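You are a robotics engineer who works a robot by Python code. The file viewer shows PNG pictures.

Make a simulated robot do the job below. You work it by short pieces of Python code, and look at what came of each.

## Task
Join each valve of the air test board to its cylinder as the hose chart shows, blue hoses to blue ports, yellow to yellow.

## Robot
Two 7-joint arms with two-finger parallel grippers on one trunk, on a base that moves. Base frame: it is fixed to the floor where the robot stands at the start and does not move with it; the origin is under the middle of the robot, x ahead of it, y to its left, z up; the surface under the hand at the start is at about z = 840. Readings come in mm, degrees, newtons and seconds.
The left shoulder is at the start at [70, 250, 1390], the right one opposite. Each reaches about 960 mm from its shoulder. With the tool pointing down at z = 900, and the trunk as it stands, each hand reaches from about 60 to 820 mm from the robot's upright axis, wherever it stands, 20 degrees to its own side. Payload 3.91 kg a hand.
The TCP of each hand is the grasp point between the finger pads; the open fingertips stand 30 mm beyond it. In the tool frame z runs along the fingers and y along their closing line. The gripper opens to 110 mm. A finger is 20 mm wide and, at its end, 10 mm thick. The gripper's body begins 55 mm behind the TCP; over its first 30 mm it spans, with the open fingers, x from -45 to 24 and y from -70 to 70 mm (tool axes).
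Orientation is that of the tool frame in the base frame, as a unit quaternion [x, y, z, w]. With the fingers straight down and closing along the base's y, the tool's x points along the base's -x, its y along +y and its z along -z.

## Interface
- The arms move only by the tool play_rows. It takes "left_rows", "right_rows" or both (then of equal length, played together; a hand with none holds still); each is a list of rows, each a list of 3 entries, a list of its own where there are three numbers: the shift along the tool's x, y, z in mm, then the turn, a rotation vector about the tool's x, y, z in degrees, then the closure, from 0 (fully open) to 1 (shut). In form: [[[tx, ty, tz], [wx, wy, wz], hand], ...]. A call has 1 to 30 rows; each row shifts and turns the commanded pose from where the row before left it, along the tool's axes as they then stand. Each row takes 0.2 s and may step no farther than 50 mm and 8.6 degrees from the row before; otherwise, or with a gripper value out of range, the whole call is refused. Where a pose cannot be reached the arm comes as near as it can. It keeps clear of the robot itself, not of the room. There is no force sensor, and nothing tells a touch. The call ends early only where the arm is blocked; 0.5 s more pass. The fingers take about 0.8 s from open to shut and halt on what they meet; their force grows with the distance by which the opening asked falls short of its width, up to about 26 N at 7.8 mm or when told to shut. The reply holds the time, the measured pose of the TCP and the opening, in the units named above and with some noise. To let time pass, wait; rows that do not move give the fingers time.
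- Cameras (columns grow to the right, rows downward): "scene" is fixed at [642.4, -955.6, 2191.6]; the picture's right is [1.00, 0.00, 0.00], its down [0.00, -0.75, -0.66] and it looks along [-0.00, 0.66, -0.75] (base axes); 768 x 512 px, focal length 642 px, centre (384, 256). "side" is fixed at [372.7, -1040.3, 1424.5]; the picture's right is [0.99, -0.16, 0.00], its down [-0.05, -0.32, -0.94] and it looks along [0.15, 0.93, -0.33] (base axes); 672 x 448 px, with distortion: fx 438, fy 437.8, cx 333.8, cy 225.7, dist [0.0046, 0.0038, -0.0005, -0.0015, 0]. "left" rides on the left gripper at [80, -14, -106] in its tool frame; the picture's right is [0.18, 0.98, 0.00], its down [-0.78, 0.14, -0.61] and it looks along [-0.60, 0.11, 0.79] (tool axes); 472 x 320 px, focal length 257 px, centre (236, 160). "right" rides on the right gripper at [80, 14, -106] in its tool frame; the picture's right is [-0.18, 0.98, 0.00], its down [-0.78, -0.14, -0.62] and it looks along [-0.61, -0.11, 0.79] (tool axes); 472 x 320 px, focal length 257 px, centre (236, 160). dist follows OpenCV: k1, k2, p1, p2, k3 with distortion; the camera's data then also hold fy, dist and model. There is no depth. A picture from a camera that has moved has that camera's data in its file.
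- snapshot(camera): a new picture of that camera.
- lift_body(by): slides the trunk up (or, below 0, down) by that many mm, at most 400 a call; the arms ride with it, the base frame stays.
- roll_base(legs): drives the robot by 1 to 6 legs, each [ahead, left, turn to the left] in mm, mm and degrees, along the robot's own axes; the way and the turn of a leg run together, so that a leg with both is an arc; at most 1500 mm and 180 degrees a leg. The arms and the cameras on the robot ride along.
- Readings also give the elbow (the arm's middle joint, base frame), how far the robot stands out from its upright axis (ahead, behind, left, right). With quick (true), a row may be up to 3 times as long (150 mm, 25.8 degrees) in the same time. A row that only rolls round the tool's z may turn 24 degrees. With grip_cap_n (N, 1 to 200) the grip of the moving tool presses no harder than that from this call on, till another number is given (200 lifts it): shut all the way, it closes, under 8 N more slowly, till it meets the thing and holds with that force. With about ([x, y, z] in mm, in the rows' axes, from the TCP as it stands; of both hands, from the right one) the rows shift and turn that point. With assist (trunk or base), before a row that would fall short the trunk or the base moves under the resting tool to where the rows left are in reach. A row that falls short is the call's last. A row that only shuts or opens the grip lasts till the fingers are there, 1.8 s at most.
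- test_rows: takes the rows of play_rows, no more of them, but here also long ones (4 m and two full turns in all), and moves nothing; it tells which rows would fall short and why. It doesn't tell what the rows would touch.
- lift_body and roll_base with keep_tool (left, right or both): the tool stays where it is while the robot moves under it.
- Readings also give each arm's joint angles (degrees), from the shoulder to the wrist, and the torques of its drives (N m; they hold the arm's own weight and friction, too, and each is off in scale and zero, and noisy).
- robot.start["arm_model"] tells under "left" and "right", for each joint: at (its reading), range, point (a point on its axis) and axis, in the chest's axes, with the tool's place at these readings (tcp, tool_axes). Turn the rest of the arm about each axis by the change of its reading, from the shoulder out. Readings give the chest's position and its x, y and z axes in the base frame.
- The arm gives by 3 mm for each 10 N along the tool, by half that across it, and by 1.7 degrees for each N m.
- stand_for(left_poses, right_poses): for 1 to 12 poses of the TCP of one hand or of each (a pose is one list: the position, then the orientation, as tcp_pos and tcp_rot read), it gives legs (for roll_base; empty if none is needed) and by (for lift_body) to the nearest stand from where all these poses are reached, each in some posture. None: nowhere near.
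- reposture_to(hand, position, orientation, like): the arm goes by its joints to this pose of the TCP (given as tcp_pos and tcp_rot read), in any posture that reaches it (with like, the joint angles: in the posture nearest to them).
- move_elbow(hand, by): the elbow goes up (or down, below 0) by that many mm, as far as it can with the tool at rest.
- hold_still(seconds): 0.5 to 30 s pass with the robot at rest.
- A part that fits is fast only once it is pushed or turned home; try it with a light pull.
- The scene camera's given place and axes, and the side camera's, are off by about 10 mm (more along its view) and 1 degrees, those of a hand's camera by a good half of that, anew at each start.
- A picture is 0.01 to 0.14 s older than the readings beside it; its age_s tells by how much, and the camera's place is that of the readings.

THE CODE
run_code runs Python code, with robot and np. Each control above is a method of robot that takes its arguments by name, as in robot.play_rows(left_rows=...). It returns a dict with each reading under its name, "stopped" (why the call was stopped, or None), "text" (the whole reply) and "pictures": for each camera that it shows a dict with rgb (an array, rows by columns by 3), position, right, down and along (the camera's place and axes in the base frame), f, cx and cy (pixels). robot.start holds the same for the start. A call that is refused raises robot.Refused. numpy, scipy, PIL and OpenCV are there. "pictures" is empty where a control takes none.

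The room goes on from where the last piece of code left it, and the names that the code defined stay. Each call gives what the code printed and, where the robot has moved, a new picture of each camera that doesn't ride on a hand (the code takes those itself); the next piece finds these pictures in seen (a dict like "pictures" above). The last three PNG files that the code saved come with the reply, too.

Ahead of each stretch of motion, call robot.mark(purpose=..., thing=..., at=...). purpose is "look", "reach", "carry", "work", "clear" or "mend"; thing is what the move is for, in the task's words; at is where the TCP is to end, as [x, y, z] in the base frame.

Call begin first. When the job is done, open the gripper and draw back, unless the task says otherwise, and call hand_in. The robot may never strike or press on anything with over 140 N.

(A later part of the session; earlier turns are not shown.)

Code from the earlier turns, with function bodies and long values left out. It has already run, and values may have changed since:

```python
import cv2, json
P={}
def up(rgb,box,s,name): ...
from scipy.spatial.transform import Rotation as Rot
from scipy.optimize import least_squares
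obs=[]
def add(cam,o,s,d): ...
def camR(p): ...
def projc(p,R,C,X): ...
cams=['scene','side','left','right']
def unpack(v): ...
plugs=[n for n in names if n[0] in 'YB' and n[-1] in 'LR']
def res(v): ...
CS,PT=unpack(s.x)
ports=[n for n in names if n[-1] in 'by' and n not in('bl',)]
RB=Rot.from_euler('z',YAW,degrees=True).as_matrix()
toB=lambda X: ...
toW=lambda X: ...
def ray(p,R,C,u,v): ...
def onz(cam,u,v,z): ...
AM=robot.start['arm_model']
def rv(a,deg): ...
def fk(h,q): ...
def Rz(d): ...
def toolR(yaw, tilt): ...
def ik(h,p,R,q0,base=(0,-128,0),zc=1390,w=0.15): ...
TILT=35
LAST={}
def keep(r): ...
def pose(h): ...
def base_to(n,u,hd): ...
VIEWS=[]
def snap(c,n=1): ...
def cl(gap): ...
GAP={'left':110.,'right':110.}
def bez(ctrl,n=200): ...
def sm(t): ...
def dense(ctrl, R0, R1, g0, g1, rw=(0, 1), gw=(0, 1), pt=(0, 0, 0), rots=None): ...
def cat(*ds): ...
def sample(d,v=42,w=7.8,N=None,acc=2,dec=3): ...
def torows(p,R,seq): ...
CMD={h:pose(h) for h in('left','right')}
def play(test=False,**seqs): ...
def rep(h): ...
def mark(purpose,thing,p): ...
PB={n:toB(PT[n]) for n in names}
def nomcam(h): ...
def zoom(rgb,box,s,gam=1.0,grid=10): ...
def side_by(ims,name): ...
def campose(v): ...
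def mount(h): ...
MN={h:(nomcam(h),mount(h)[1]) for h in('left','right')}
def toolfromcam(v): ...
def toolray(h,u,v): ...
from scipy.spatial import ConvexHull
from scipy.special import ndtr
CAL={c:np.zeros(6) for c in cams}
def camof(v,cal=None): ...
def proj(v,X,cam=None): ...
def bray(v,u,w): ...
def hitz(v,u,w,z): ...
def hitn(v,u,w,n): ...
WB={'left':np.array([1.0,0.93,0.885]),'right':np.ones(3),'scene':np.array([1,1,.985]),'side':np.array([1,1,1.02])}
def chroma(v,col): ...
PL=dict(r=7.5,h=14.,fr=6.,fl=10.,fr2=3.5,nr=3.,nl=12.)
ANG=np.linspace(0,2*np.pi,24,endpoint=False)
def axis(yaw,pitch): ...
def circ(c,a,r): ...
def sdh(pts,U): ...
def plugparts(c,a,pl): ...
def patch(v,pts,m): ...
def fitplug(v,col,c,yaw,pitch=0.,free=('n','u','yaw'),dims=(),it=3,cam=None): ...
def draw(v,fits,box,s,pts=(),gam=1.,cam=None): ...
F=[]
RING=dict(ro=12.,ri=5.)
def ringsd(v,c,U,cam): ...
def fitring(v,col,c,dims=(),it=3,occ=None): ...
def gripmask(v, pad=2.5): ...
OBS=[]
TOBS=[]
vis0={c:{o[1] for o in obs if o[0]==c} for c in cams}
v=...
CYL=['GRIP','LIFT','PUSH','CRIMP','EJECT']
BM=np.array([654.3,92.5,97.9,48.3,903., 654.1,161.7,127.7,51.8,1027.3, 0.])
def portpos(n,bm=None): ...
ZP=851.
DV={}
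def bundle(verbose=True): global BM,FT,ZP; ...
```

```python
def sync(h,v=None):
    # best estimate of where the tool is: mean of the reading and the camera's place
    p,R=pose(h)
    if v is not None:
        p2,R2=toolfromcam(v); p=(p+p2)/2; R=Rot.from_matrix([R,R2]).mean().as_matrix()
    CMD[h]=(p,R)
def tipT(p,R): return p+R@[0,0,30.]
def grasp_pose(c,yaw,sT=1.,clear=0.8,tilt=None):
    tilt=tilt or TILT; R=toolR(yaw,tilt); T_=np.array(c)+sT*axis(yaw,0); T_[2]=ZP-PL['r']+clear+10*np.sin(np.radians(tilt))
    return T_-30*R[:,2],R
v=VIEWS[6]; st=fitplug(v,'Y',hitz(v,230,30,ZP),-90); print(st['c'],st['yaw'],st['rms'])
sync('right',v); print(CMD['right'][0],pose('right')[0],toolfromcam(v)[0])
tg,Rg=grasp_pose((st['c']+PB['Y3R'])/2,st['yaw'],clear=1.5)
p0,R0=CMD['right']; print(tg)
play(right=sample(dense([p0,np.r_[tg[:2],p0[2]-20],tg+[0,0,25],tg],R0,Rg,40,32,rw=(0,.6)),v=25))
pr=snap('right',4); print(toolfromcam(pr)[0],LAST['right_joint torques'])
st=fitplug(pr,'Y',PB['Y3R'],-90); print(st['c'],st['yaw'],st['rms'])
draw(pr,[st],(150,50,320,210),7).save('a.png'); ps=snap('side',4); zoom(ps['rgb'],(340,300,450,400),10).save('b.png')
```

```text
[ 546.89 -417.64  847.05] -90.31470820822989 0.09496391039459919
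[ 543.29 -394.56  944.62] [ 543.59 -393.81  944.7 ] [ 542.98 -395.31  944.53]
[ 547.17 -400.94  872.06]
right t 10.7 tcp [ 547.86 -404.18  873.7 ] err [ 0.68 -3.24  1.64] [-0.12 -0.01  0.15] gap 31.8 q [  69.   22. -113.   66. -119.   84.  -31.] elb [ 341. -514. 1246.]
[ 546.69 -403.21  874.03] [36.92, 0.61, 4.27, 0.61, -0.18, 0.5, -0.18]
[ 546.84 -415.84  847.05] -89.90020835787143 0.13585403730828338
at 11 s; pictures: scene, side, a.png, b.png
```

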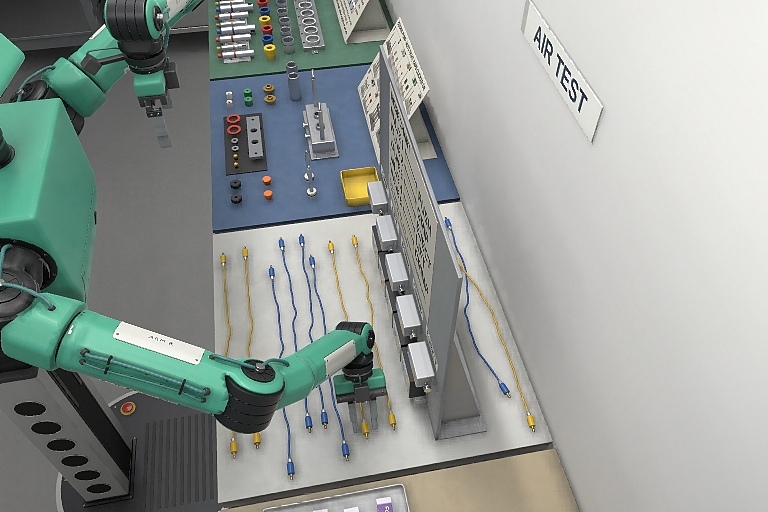

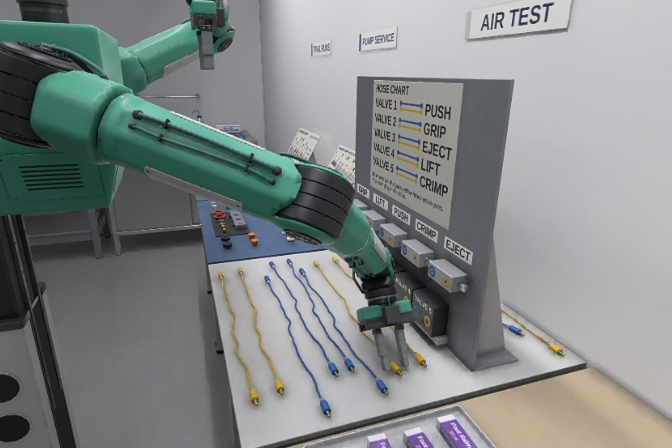

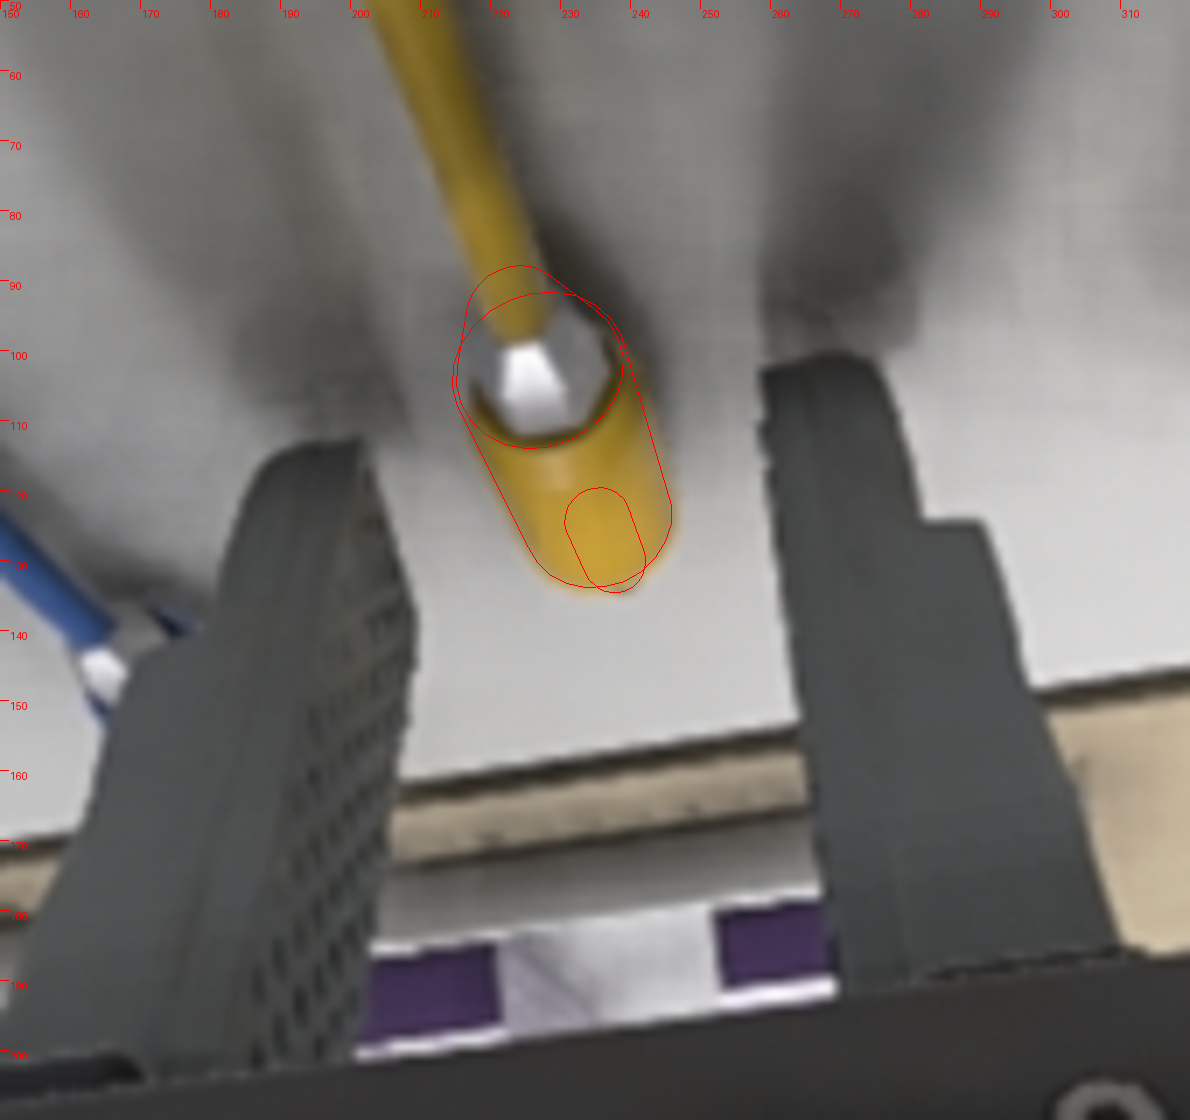

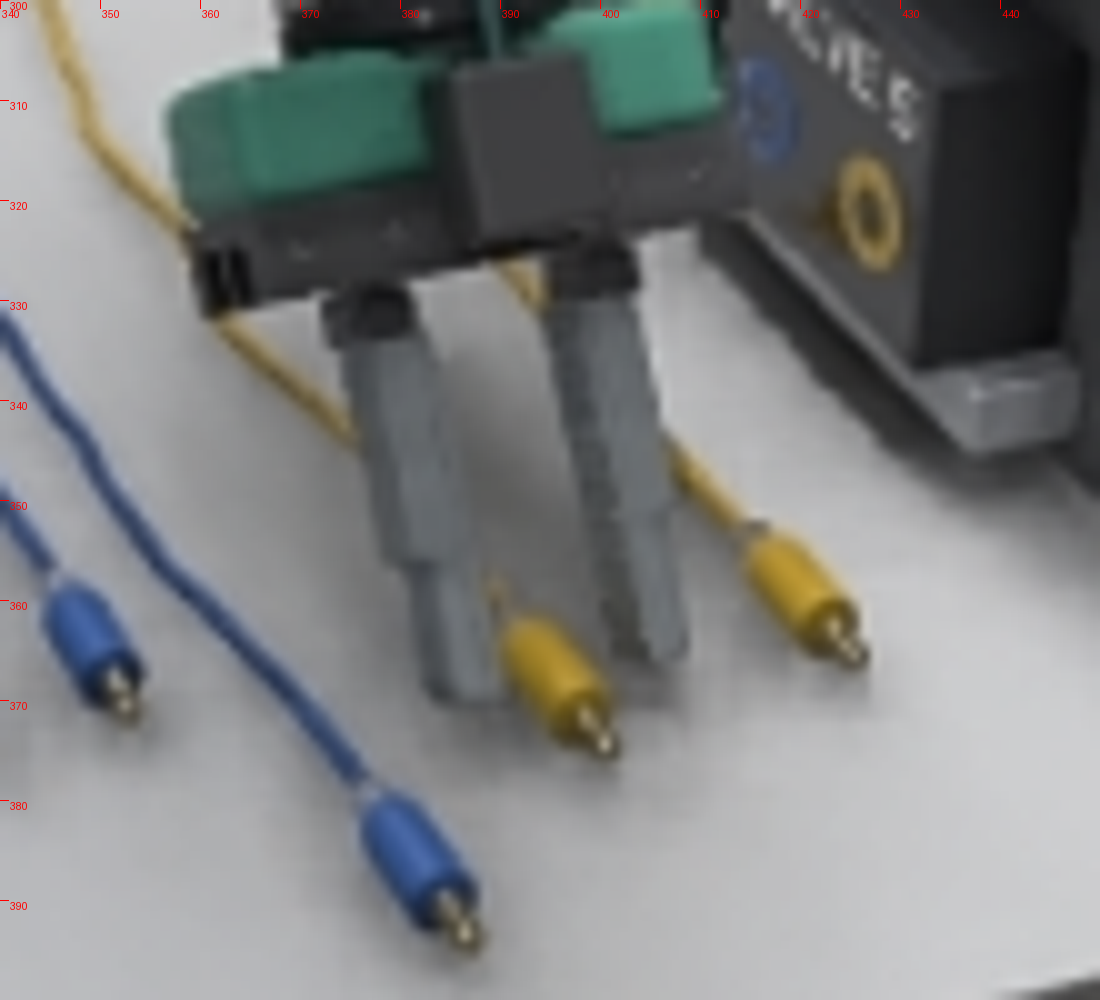

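```python
print({k:np.round(x,2) for k,x in fitplug(pr,'Y',PB['Y3R'],-90,dims=('r','h','fr'),it=4).items()})
p0,R0=CMD['right']; p1=p0+[0,2.6,-2.9]
play(right=[(p0+(p1-p0)*.7,R0,30),(p1,R0,26),(p1,R0,18)])
print(LAST['right_joint torques'])
play(right=[(p1,R0,0)])
pr=snap('right',4); print(toolfromcam(pr)[0],LAST['right_joint torques'])
st=fitplug(pr,'Y',PB['Y3R'],-90); print(st['c'],st['yaw'],st['rms'])
draw(pr,[st],(170,60,300,190),8).save('a.png'); ps=snap('side',4); zoom(ps['rgb'],(340,300,450,400),10).save('b.png')
```

```text
{'n': np.float64(546.88), 'u': np.float64(-415.6), 'z': np.float64(847.05), 'yaw': np.float64(-90.47), 'pitch': np.float64(0.0), 'r': np.float64(6.82), 'h': np.float64(15.45), 'fr': np.float64(7.05), 'fl': np.float64(9.0), 'fr2': np.float64(3.5), 'nr': np.float64(3.0), 'nl': np.float64(13.0), 'rms': np.float64(0.09), 'c': array([ 546.88, -415.6 ,  847.05]), 'a': array([-0.01, -1.  ,  0.  ]), 'uv': array([231.53, 114.2 ])}
right t 12.0 tcp [ 548.83 -398.97  870.8 ] err [ 1.66 -0.63  1.64] [-0.19  0.08  0.13] gap 17.9 q [  68.   21. -112.   65. -119.   84.  -31.] elb [ 340. -506. 1243.]
[37.43, 1.63, 4.66, 1.21, -0.14, 0.5, -0.12]
right t 12.6 tcp [ 548.74 -399.46  870.7 ] err [ 1.57 -1.12  1.54] [-0.19  0.08  0.13] gap 13.3 q [  68.   22. -112.   65. -119.   84.  -31.] elb [ 340. -506. 1243.]
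[ 548.74 -400.43  869.4 ] [37.35, 2.3, 4.65, 1.93, -0.14, 0.61, -0.12]
[ 548.   -415.59  847.05] -91.95508494266444 0.17927224543347234
at 13 s; pictures: scene, side, a.png, b.png
```

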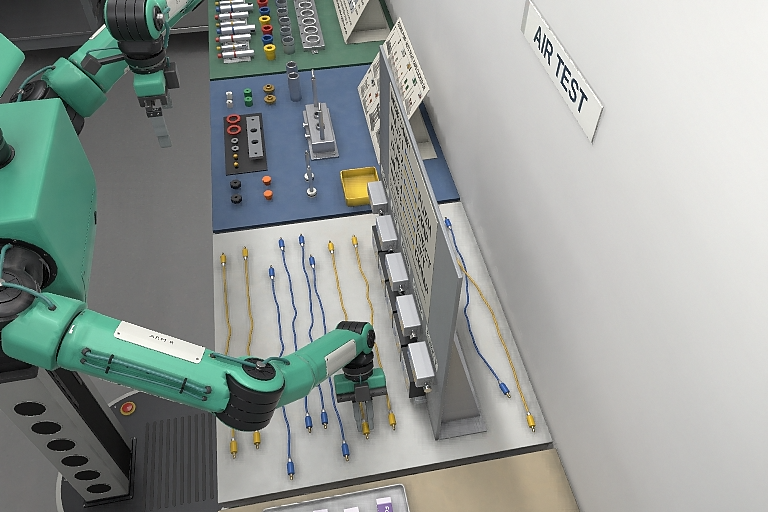

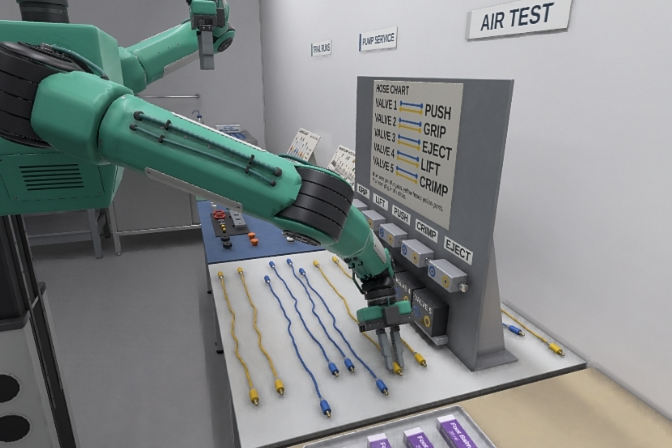

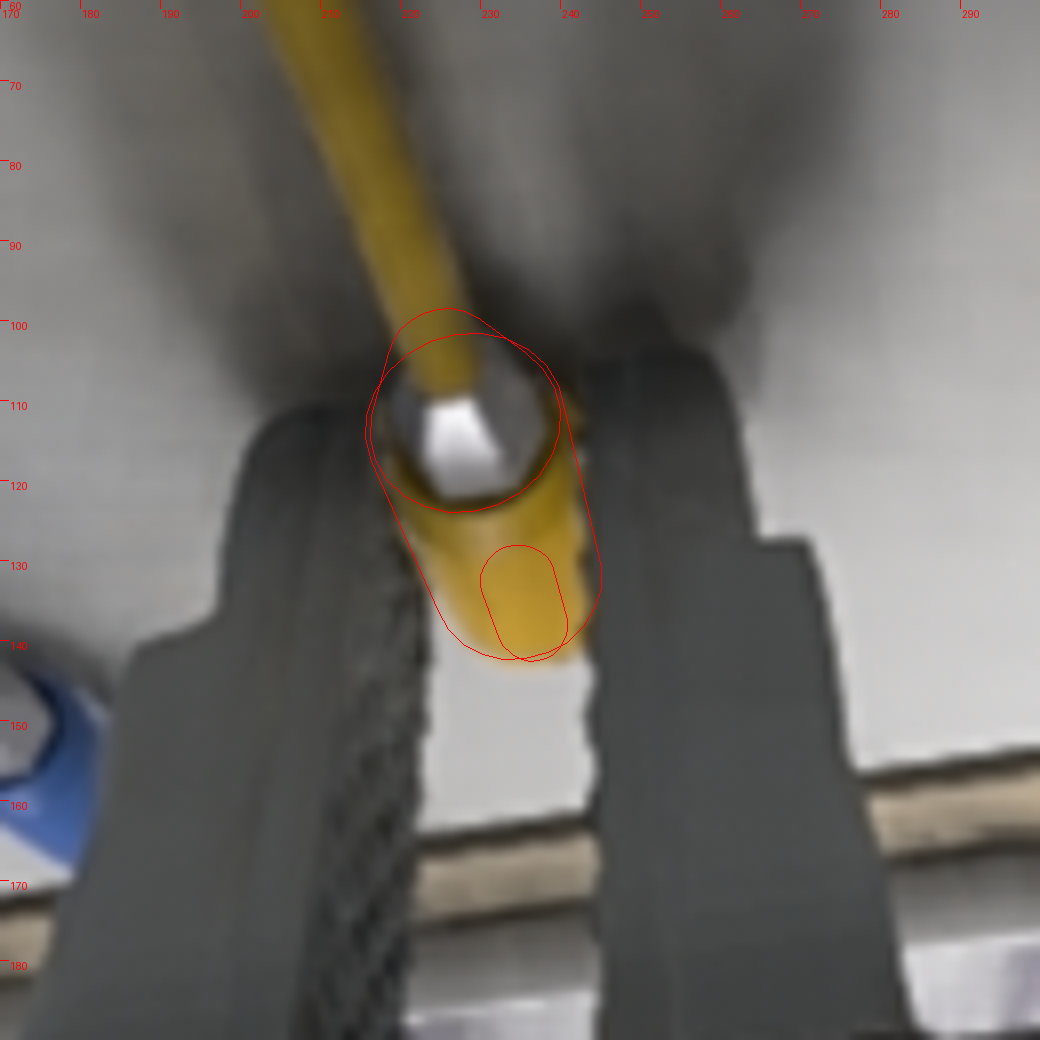

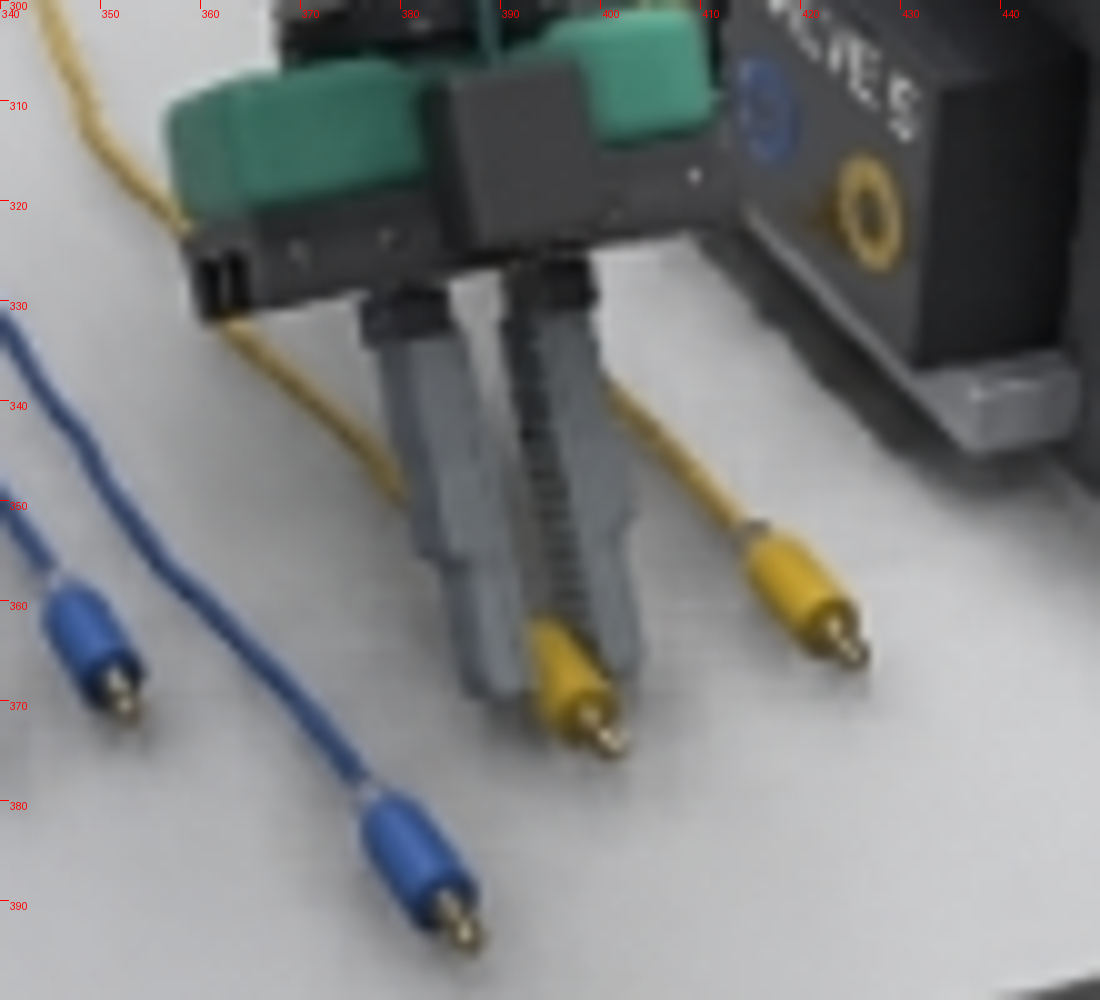

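```python
PL.update(r=6.85,h=15.,fr=7.,fl=9.,nl=12.)
def fitplug(v,col,c,yaw,pitch=0.,free=('n','u','yaw'),dims=(),it=3,cam=None,occ=None):
    cam=cam or camof(v); ch=chroma(v,col); st=dict(n=c[0],u=c[1],z=c[2],yaw=yaw,pitch=pitch,**PL); keys=list(free)+list(dims)
    def geo(s):
        c=np.array([s['n'],s['u'],s['z']]); a=axis(s['yaw'],s['pitch']); return c,a,[proj(v,x,cam) for x in plugparts(c,a,s)]
    for k in range(it):
        c,a,(b,f,n)=geo(st); m=[6,3.5,2.5,2.5,2.5][k]; sg=[2.,1.1,.8,.8,.8][k]
        x,y=patch(v,b,m); U=np.c_[x,y]+.5; sd=sdh(b,U)
        hs=proj(v,np.r_[circ(c-a*(st['h']+st['fl']-1),a,4),circ(c-a*(st['h']+40),a,7)],cam)
        ok=(sd>-m)&(sdh(hs,U)<-.5)&~((sdh(n,U)>-1)&(sd<-1.))
        if occ is not None: ok&=~occ[y,x]
        x,y,U,sd=x[ok],y[ok],U[ok],sd[ok]
        behind=(cam[1]-(c-a*st['h']))@a<0
        val=ch[y,x]; ins=(sd>0)&((sdh(f,U)<0)|(not behind)); top=np.percentile(val[ins],70)*0.92; ob=np.clip(val/top,0,1)
        def f_(p):
            s=dict(st,**dict(zip(keys,p))); c,a,(b,f,n)=geo(s); M=ndtr(sdh(b,U)/sg)
            M=M*(1-ndtr(sdh(f,U)/sg)) if behind else M
            return M-ob
        s=least_squares(f_,[st[k] for k in keys],x_scale=1.,loss='soft_l1',f_scale=.3,max_nfev=25); st.update(zip(keys,s.x))
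    st['rms']=np.sqrt(np.mean(s.fun**2)); st['c']=np.array([st['n'],st['u'],st['z']]); st['a']=axis(st['yaw'],st['pitch']); st['uv']=proj(v,st['c'],cam)[0]
    return st
def nearfinger(v):
    h=v['cam']; H,W=v['rgb'].shape[:2]; m=np.zeros((H,W),np.uint8); p,R=toolfromcam(v); s=1 if h=='right' else -1; g=v['gap']/2-.4
    X=np.array([[x,y,z] for x in(-10,10) for y in(s*g,s*(g+10)) for z in(-55,30)],float)
    cv2.fillConvexPoly(m,cv2.convexHull(np.round((proj(v,X@R.T+p)-.5)*16).astype(np.int32)),1,shift=4); return m>0
vg=pr; pg,Rg_=toolfromcam(vg)
st=fitplug(vg,'Y',st['c'],-90,occ=nearfinger(vg)); HOLD={'right':dict(c=Rg_.T@(st['c']-pg),a=Rg_.T@st['a'],v=vg)}
print(st['c'],st['yaw'],st['rms'],HOLD['right']['c'],HOLD['right']['a'])
def port_pose(h,port,stand,dz=0):
    H=HOLD[h]; a=H['a']; tilt=np.degrees(np.arctan2(a[2],-a[0])); R=toolR(BM[10],tilt)
    tip=H['c']+a*(PL['h']+PL['nl']); return portpos(port)-axis(BM[10],0)*stand+[0,0,dz]-R@tip,R
tp,Rp=port_pose('right','V2y',18); sync('right',vg); p0,R0=CMD['right']; print(tp)
d=dense([p0,p0+[0,0,110],np.array([480,-260,1000.]),np.r_[500,tp[1],990],tp+[-60,0,10],tp],R0,Rp,0,0,rw=(.08,.8))
sq=sample(d,v=36); play(test=True,right=sq)
mark('carry','yellow hose to valve 2',tp); play(right=sq)
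pr=snap('right',4); ps=snap('side',4); print(toolfromcam(pr)[0],LAST['right_joint torques'])
p,R=toolfromcam(pr); H=HOLD['right']; mod=dict(PL,c=p+R@H['c'],a=R@H['a'])
draw(pr,[mod],(0,30,472,220),3,pts=[circ(portpos(n),np.array([1.,0,0]),12) for n in ports if n[0]=='V']).save('a.png'); zoom(ps['rgb'],(280,200,450,350),8).save('b.png')
draw(pr,[mod],(170,70,300,200),8).save('c.png')
```

```text
[ 548.77 -415.72  847.05] -90.66601365489961 0.11899203807828228 [ 0.33  0.14 27.08] [-0.82 -0.01  0.57]
[599.13 -59.14 920.48]
18 rows: every row is in reach
right t 17.2 tcp [600.87 -58.22 919.9 ] err [ 1.74  0.92 -0.58] [ 0.19 -0.34 -0.36] gap 13.3 q [  76.   -2. -122.   66. -134.   53.  -81.] elb [ 374. -344. 1284.]
[599.56 -56.86 920.  ] [38.64, -1.71, 4.65, 0.68, -0.24, 0.01, -0.12]
at 17 s; pictures: scene, side, a.png, b.png, c.png
```

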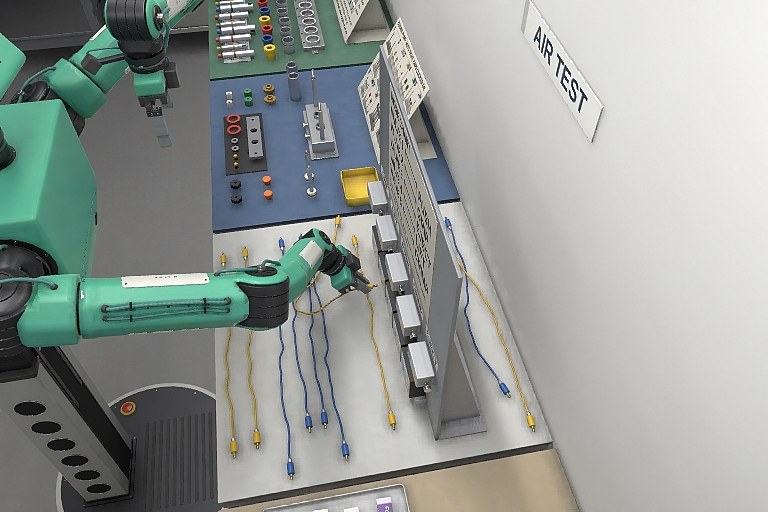

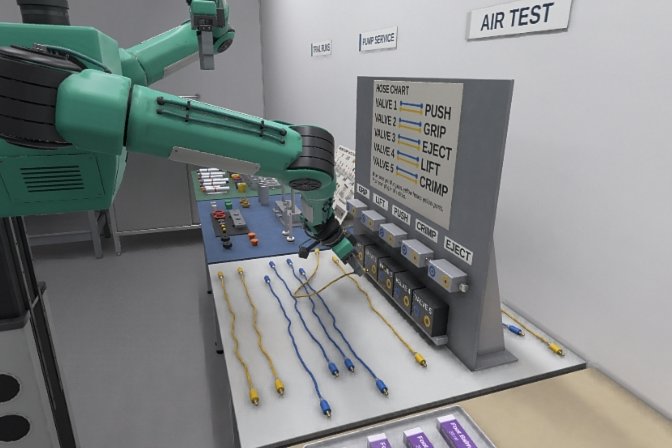

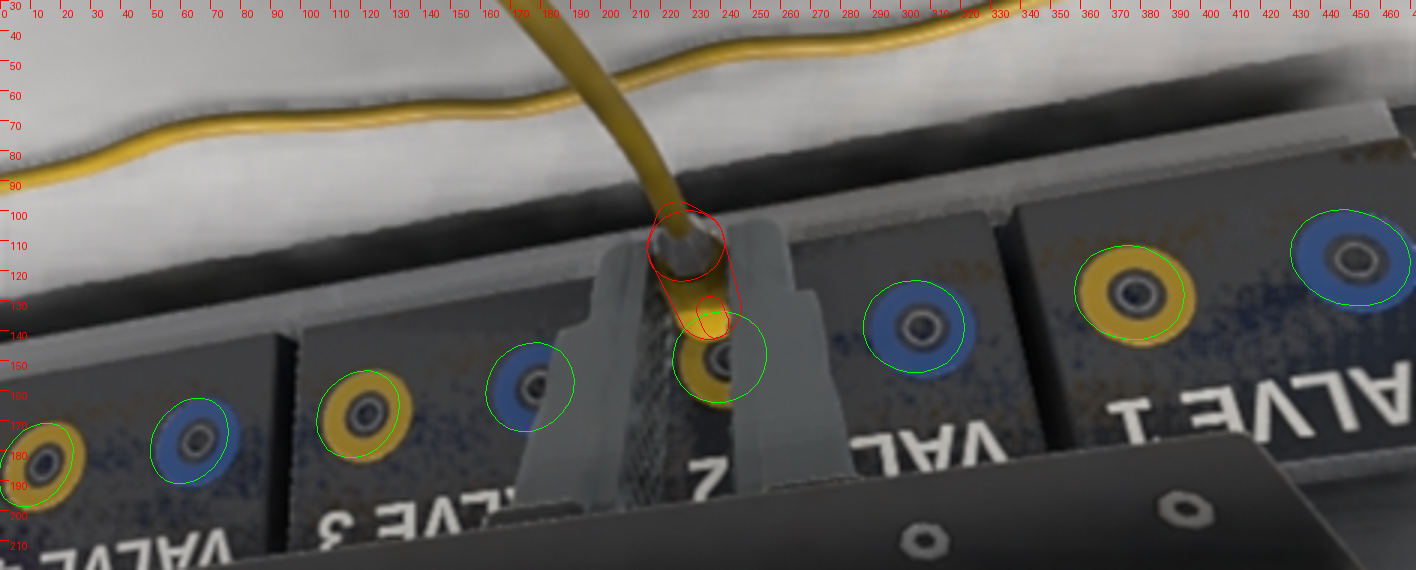

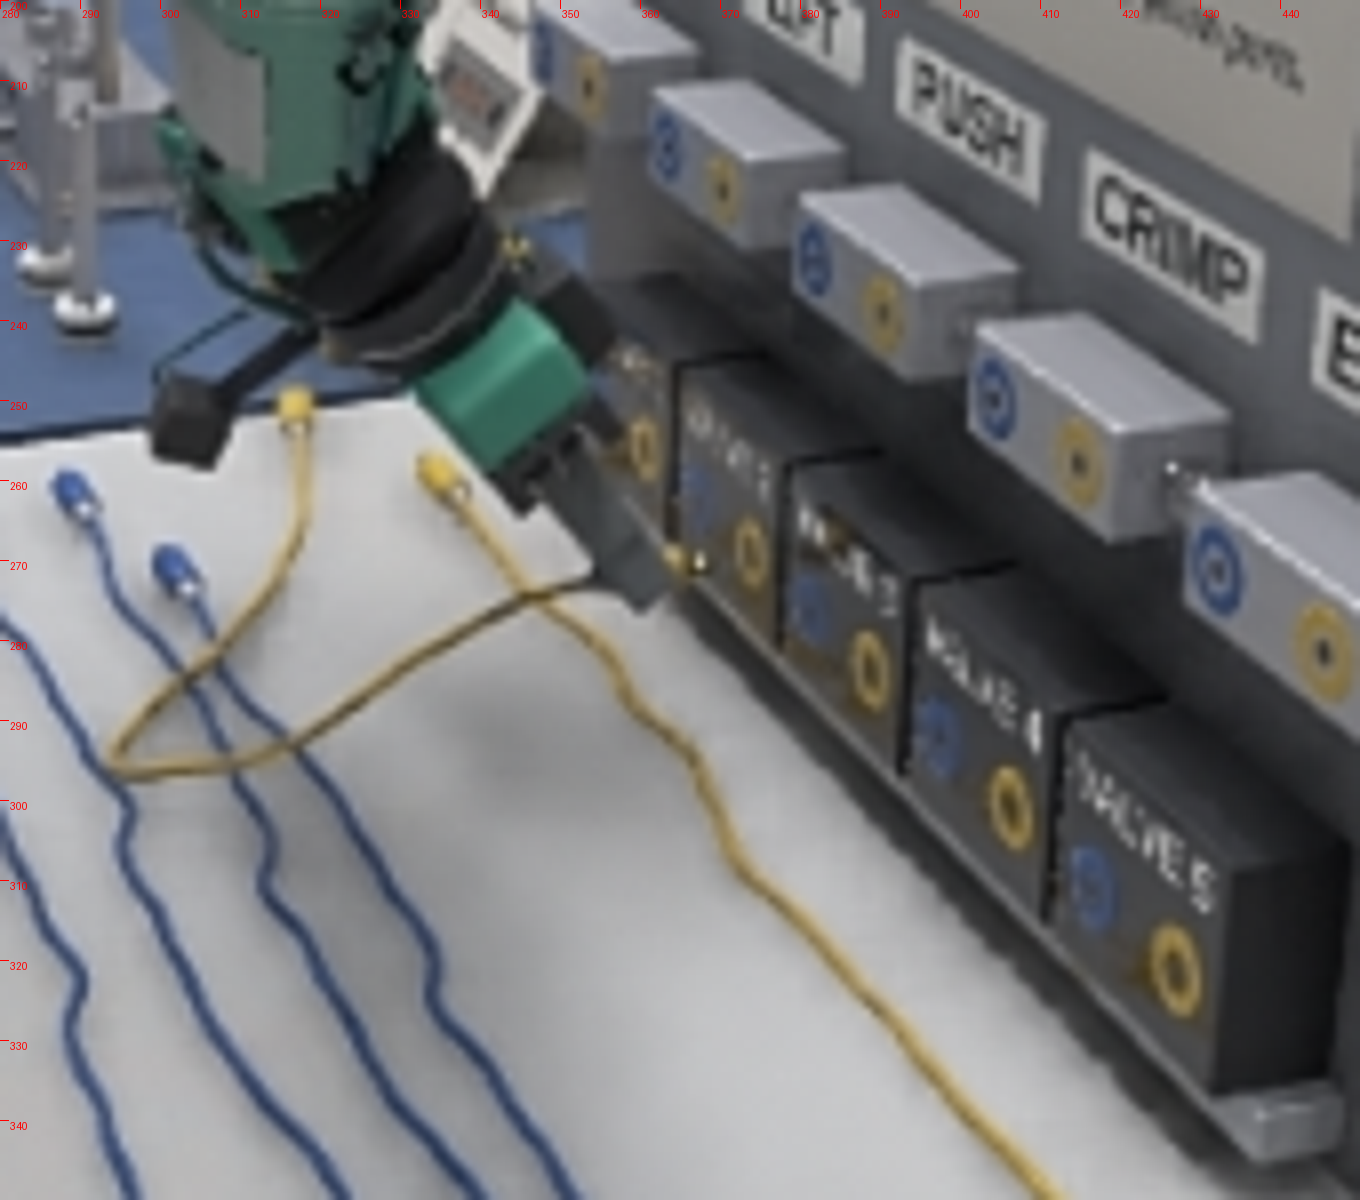

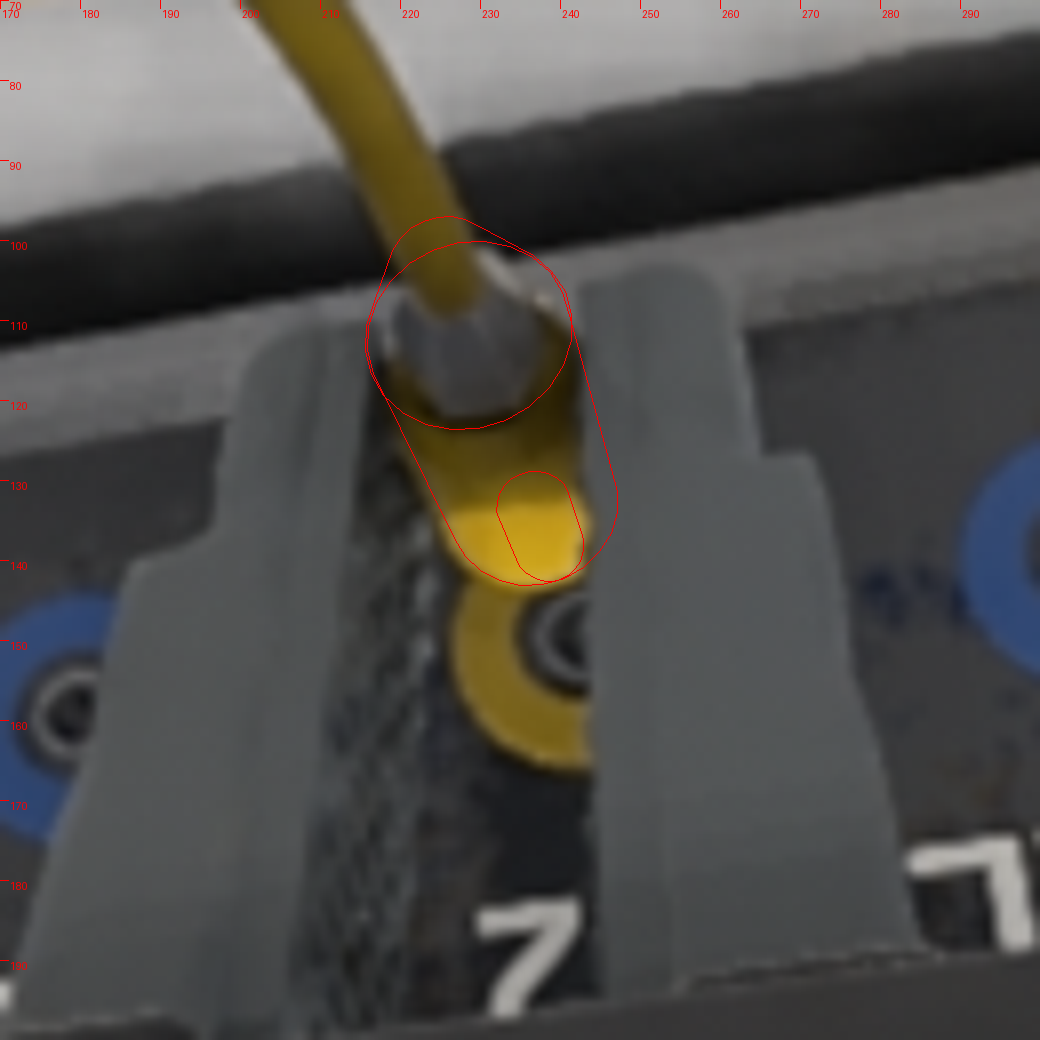

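```python
v=pr; occ=gripmask(v,1.5)
for n in ['V1y','V2b','V3y','V4b','V1b']:
    st=fitring(v,n[-1],portpos(n),dims=('ro','ri'),it=4,occ=occ); print(n,st['c']-portpos(n),round(st['ro'],2),round(st['ri'],2),round(st['rms'],2),round(st['amp']))
ps_=snap('scene',4); zoom(ps_['rgb'],(260,190,400,340),8).save('a.png')
```

```text
V1y [0.   1.58 0.99] 12.56 6.55 0.07 89
V2b [0.   1.91 1.1 ] 12.52 6.47 0.09 47
V3y [0.   2.8  0.91] 12.65 6.51 0.06 83
V4b [0.   2.97 1.05] 12.66 6.48 0.09 48
V1b [0.   1.1  1.26] 12.59 6.51 0.09 51
at 17 s; pictures: a.png
```

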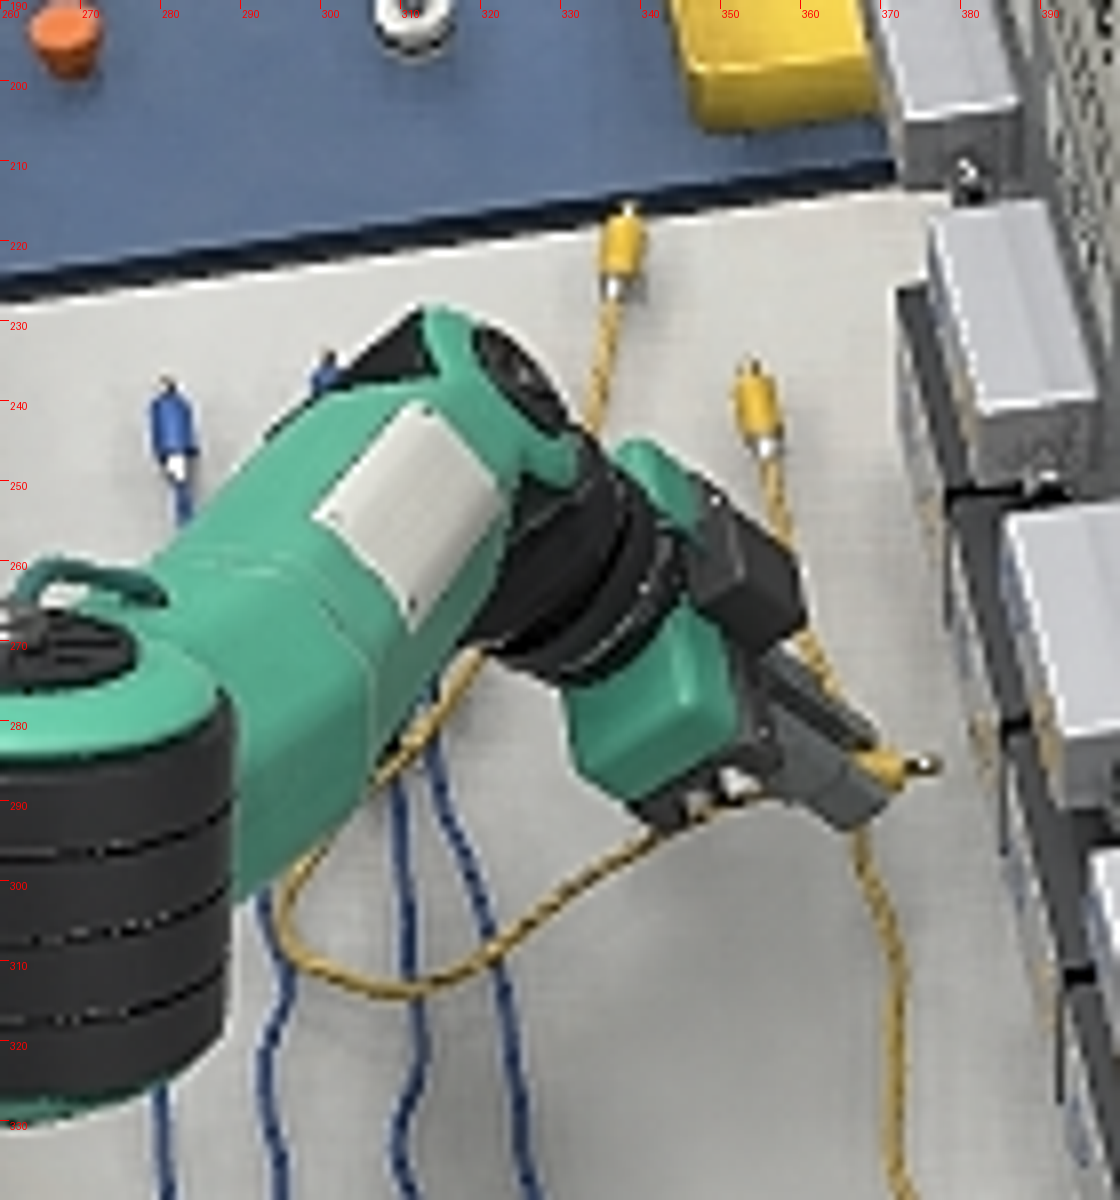

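```python
RING.update(ro=12.6,ri=6.5)
def ringobs(v,skip=(),maxd=6):
    occ=gripmask(v,2.); H,W=occ.shape; out=[]
    for n in ports:
        if n in skip: continue
        c=portpos(n); R,C=camof(v)
        if (c-C)@R[:,2]<60: continue
        b=proj(v,circ(c,np.array([1.,0,0]),12.6)); ins=(b[:,0]>1)&(b[:,0]<W-1)&(b[:,1]>1)&(b[:,1]<H-1)
        if ins.mean()<.8: continue
        bi=b[ins].astype(int); vis=(~occ[bi[:,1],bi[:,0]]).sum()/len(b)
        if vis<.6: continue
        st=fitring(v,n[-1],c,occ=occ,it=4)
        if st is None or st['amp']<20 or st['rms']>.16 or np.linalg.norm(st['c']-c)>maxd: continue
        out.append((v['id'],n,st['uv'],0.15 if vis>.95 else .4))
    return out
import inspect
src_sig=(1.0,.1)
def bundle(verbose=True):
    global BM,ZP,FT
    pl=sorted({o[1] for o in OBS if o[1] not in ports}); vid=sorted({o[0] for o in OBS if VIEWS[o[0]]['cam'] in('left','right')})
    byv={}
    for o in OBS: byv.setdefault(o[0],[]).append(o)
    def un(x):
        cal={c:x[6*i:6*i+6] for i,c in enumerate(cams)}; bm=x[24:35]; zp=x[35]; ft=x[36:38]; k=38
        pts={n:np.r_[x[k+2*i:k+2*i+2],zp] for i,n in enumerate(pl)}; k+=2*len(pl)
        pts.update({n:portpos(n,bm) for n in ports}); dv={j:x[k+6*i:k+6*i+6] for i,j in enumerate(vid)}
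        return cal,bm,zp,ft,pts,dv
    CP={j:campose(VIEWS[j]) for j in byv}
    def f(x,rep=False):
        cal,bm,zp,ft,pts,dv=un(x); r=[]
        for j,os_ in byv.items():
            v=VIEWS[j]; c_=cal[v['cam']]+dv.get(j,0); C,Rc=CP[j]; cam=(Rc@Rot.from_rotvec(np.radians(c_[3:])).as_matrix(),C+Rc@c_[:3])
            e=proj(v,np.array([pts[o[1]] for o in os_]),cam)-np.array([o[2] for o in os_])
            if rep: print(' view',j,v['cam'],len(e),'rms',np.sqrt((e**2).mean()).round(2),dv.get(j,''))
            r.append((e/np.array([o[3] for o in os_])[:,None]).ravel())
        for h,sx,y,uv in TOBS:
            t,Rm=MN[h]; R=Rm@Rot.from_rotvec(np.radians(cal[h][3:])).as_matrix(); C=t+Rm@cal[h][:3]
            e=projc(P[h],R,C,[sx*ft[0],y,ft[1]])[0]-uv; r.append(e/0.5)
            if rep>1: print('  tip',h,e)
        for c in cams: s=(10,1) if c in('scene','side') else (4,.6); r+=[cal[c][:3]/s[0],cal[c][3:]/s[1]]
        for d in dv.values(): r+=[d[:3]/src_sig[0],d[3:]/src_sig[1]]
        r.append([(ft[0]-10)/.3,(ft[1]-30)/.5,(bm[0]-bm[5])/2])
        return np.concatenate(r)
    x0=np.r_[np.concatenate([CAL[c] for c in cams]),BM,ZP,10,30,np.concatenate([PB0[n][:2] for n in pl]),np.concatenate([DV.get(j,np.zeros(6)) for j in vid])]
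    s=least_squares(f,x0,loss='soft_l1',f_scale=2,max_nfev=15); cal,BM,ZP,FT,pts,dv=un(s.x); CAL.update(cal); PB0.update(pts); DV.update(dv)
    sd=np.sqrt(np.diag(np.linalg.pinv(s.jac.T@s.jac)))
    if verbose:
        f(s.x,verbose)
        for i,c in enumerate(cams): print(c,CAL[c],sd[6*i:6*i+6])
        print('BM',BM,'\n  ',sd[24:35],'ZP',ZP,sd[35],FT)
PB0=dict(PB)
OBS=[o for o in OBS if o[0]!=6]
for n in ['Y3R','B4R','B1R','B2R']: OBS.append((6,n,fitplug(VIEWS[6],n[0],PB[n],-90,it=4)['uv'],.5))
OBS.append((9,'Y3R',fitplug(VIEWS[9],'Y',PB['Y3R'],-90,it=4)['uv'],.5))
OBS+=ringobs(pr); print(pr['id'],[o[1] for o in OBS if o[0]==pr['id']])
bundle(1); PB.update(PB0)
def locate(v,ob):
    # tool pose from the port rings in this picture
    h=v['cam']
    def f(d):
        cam=camof(v,CAL[h]+d)
        return np.r_[((proj(v,np.array([portpos(o[1]) for o in ob]),cam)-np.array([o[2] for o in ob]))/np.array([o[3] for o in ob])[:,None]).ravel(),d[:3]/1.2,d[3:]/.1]
    s=least_squares(f,np.zeros(6),loss='soft_l1',f_scale=2); R,C=camof(v,CAL[h]+s.x)
    t,Rm=MN[h]; Rt=R@(Rm@Rot.from_rotvec(np.radians(CAL[h][3:])).as_matrix()).T
    return C-Rt@(t+Rm@CAL[h][:3]),Rt,(R,C),np.sqrt(np.mean(s.fun[:-6]**2)),s.x
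p,R,cam,rms,dx=locate(pr,ringobs(pr)); print(p,rms,dx)
pg,Rg_=toolfromcam(vg)
for dz in(0,-1,1):
    st=fitplug(vg,'Y',[548.7,-415.7-2*dz*-1,ZP+dz],-90,occ=nearfinger(vg)); c=Rg_.T@(st['c']-pg); a=Rg_.T@axis(-90,0); a[1]=0
    print(dz,c,a,'tip-port',p+R@(c+a*27)-portpos('V2y'),'corner clear',(pg+Rg_@[10,0,30])[2]-(ZP+dz-7))
```

```text
13 ['V1b', 'V1y', 'V2b', 'V3y', 'V4b', 'V4y']
 view 0 left 24 rms 0.09 [ 0.46 -0.21  1.15 -0.01 -0.01  0.08]
 view 1 right 27 rms 0.08 [-0.58  0.14  0.26 -0.02 -0.05 -0.01]
 view 2 scene 18 rms 0.14 
 view 3 side 37 rms 0.32 
 view 4 left 26 rms 0.07 [ 0.06 -0.34 -0.58  0.03  0.02 -0.04]
 view 5 right 26 rms 0.07 [-0.14  0.21 -0.45  0.02  0.04  0.03]
 view 6 right 4 rms 0.2 [ 0.25 -0.16 -2.81  0.02 -0.04  0.04]
 view 9 right 1 rms 0.07 [ 0.68  0.23  0.06 -0.01  0.02  0.  ]
 view 13 right 6 rms 0.08 [-1.13 -0.37 -0.65  0.01 -0.01 -0.02]
scene [ 7.28  4.39 -4.45 -0.14  0.51  0.45] [4.69 3.8  2.53 0.12 0.16 0.13]
side [-0.27  4.75 -8.67  0.08 -0.39 -0.59] [1.92 1.49 1.8  0.06 0.1  0.08]
left [-4.14  3.41  4.9  -0.07 -0.19  0.16] [0.36 0.5  0.57 0.12 0.11 0.09]
right [ 3.35  3.66  3.79  0.17 -0.46  0.23] [0.3  0.47 0.53 0.11 0.1  0.08]
BM [ 659.27   87.68   98.06   48.04  898.5   659.44  157.81  128.13   52.13 1023.15   -0.31] 
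   [0.76 0.82 0.16 0.12 0.92 0.74 0.81 0.19 0.22 0.86 0.1 ] ZP 847.5482137269771 0.9265226506632206 [ 9.55 29.65]
[598.66 -57.88 919.71] 0.3823148391416323 [-1.14 -0.36 -0.65  0.01 -0.01  0.  ]
0 [ 0.92  0.29 26.06] [-0.82  0.    0.57] tip-port [-19.67   0.49  -0.45] corner clear -1.444855204839314
-1 [-0.36 -0.11 28.18] [-0.82  0.    0.57] tip-port [-17.4    0.07  -1.45] corner clear -0.44485520483931396
1 [ 2.17  0.66 23.95] [-0.82  0.    0.57] tip-port [-21.9    0.88   0.54] corner clear -2.444855204839314
at 17 s; pictures: none, as the robot has not moved
```

```python
ims=[]
for dz in (0,-1.5):
    st=fitplug(vg,'Y',[548.7,-415.7+2*dz,ZP+dz],-90,occ=nearfinger(vg)); c=Rg_.T@(st['c']-pg); a=Rg_.T@axis(-90,0); a[1]=0
    mod=dict(PL,c=p+R@c,a=R@a); print(c)
    ims.append([draw(ps,[mod],(354,258,382,282),26,gam=.7,pts=[circ(portpos('V2y'),np.array([1.,0,0]),12.6)]),draw(ps_,[mod],(358,274,386,298),26,gam=.7,pts=[circ(portpos('V2y'),np.array([1.,0,0]),12.6)])])
side_by([ims[0][0],ims[1][0]],'a.png'); side_by([ims[0][1],ims[1][1]],'b.png')
```

```text
[ 0.92  0.29 26.06]
[-1.01 -0.31 29.25]
at 17 s; pictures: a.png, b.png
```

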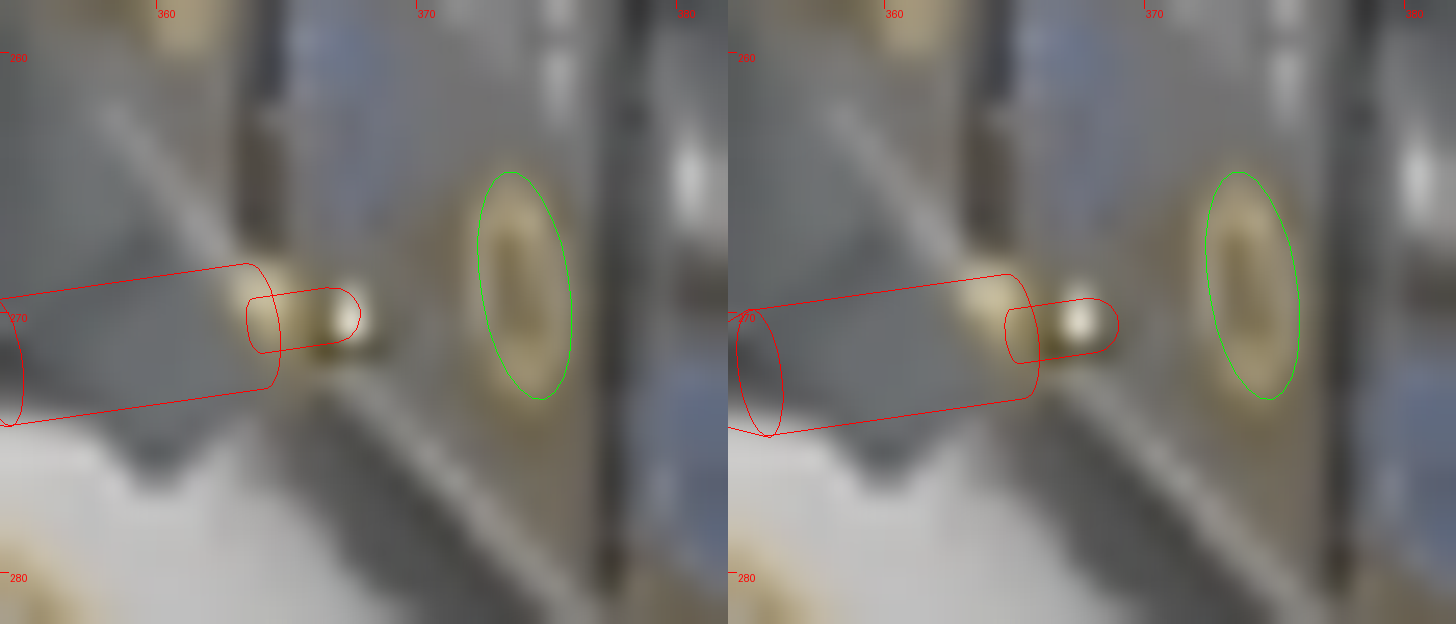

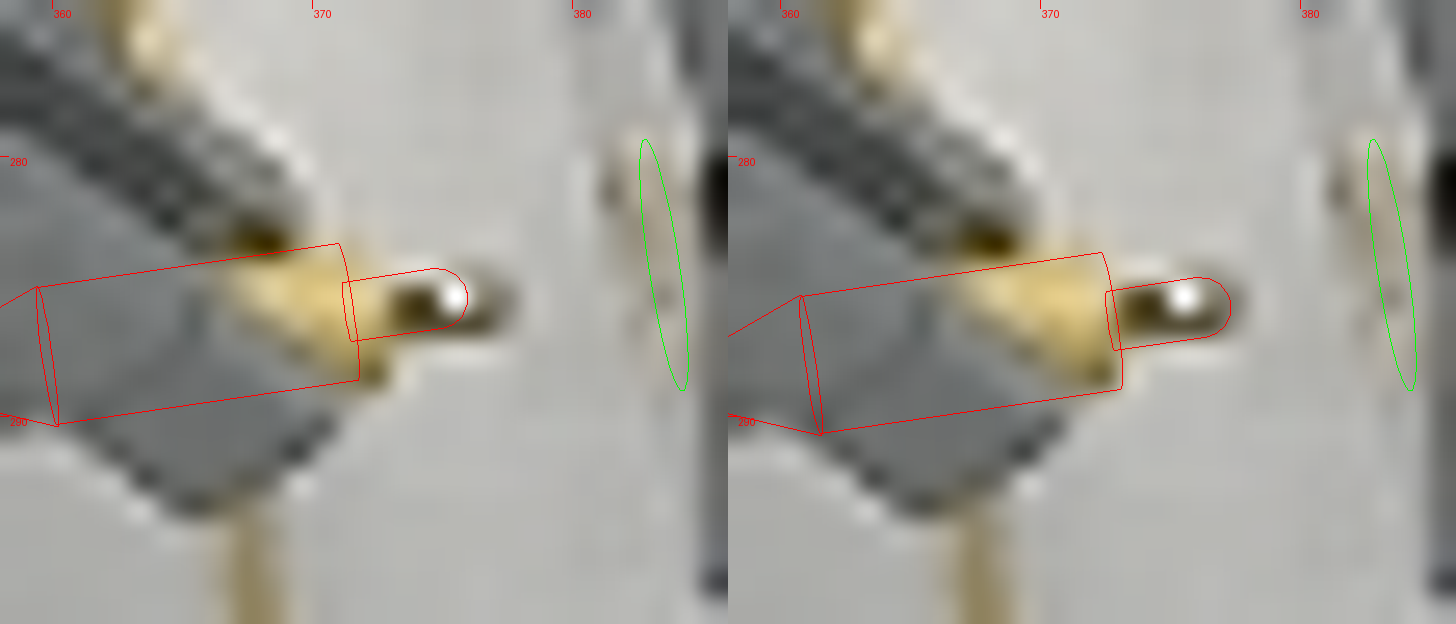

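```python
HOLD['right'].update(c=np.array([-1.05,0,29.35]),a=np.array([-np.cos(np.radians(35)),0,np.sin(np.radians(35))]))
def jac(h):
    q=np.array(LAST[h+'_joint angles']); m=AM[h]; R=np.eye(3); ax=[]
    for i in range(7): ax.append(R@np.array(m['axis'][i])); R=R@rv(m['axis'][i],q[i]-m['at'][i])
    tcp,Rt,pts=fk(h,q); X=tcp+Rt@[0,0,30.]; Rc=RB.T@np.array(LAST['chest axes']).T
    return np.array([Rc@np.cross(ax[i],X-pts[i]) for i in range(7)])/1000
TQ0={}
def tare(h): TQ0[h]=np.array(LAST[h+'_joint torques'])
def force(h):
    # force that the fingertips put on the world, board axes
    w=1/np.array([1.5,1.5,.8,.8,.07,.07,.07]); dt=np.array(LAST[h+'_joint torques'])-TQ0[h]
    return np.linalg.lstsq(jac(h)*w[:,None],dt*w,rcond=None)[0],dt
def tiprel(h,port,v,show=True):
    ob=ringobs(v,skip=USED|{port}); p,R,cam,rms,dx=locate(v,ob); H=HOLD[h]
    e=Rz(-BM[10])@(p+R@(H['c']+H['a']*27)-portpos(port))
    if show: print('tip-port',e,'axis',R@H['a'],'rings',len(ob),round(rms,2),dx[:3])
    return e,p,R,cam
USED=set()
def line(h,dl,n,g=None,R1=None):
    p0,R0=CMD[h]; g=GAP[h] if g is None else g; return [(p0+np.array(dl)*(i+1)/n,R0 if R1 is None else R1,g) for i in range(n)]
e,p,R,cam=tiprel('right','V2y',pr); tare('right'); CMD['right']=(p,R)
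NB=axis(BM[10],0); UB=axis(BM[10]+90,0)
mark('work','yellow hose into valve 2',p+NB*(12-e[0]))
a=p-UB*e[1]+[0,0,-e[2]]
play(right=[(a+NB*x,R,0) for x in (4,9,13,-e[0]-1)])
v=snap('right',3); tiprel('right','V2y',v); print(force('right'))
```

```text
tip-port [-16.16   0.08  -1.96] axis [ 1.   -0.01  0.01] rings 6 0.38 [-1.14 -0.36 -0.65]
right t 18.6 tcp [615.24 -59.69 923.7 ] err [ 1.43 -1.65  2.04] [-0.03 -0.08 -0.01] gap 13.3 q [  76.   -3. -122.   63. -133.   52.  -83.] elb [ 376. -341. 1286.]
tip-port [-0.84 -0.52  0.95] axis [ 1.   -0.01  0.01] rings 4 0.25 [ 0.27 -0.4  -0.9 ]
(array([-0.96, -0.68,  1.73]), array([-0.26, -0.25,  0.88, -0.42, -0.02,  0.16,  0.03]))
at 19 s; pictures: scene, side
```

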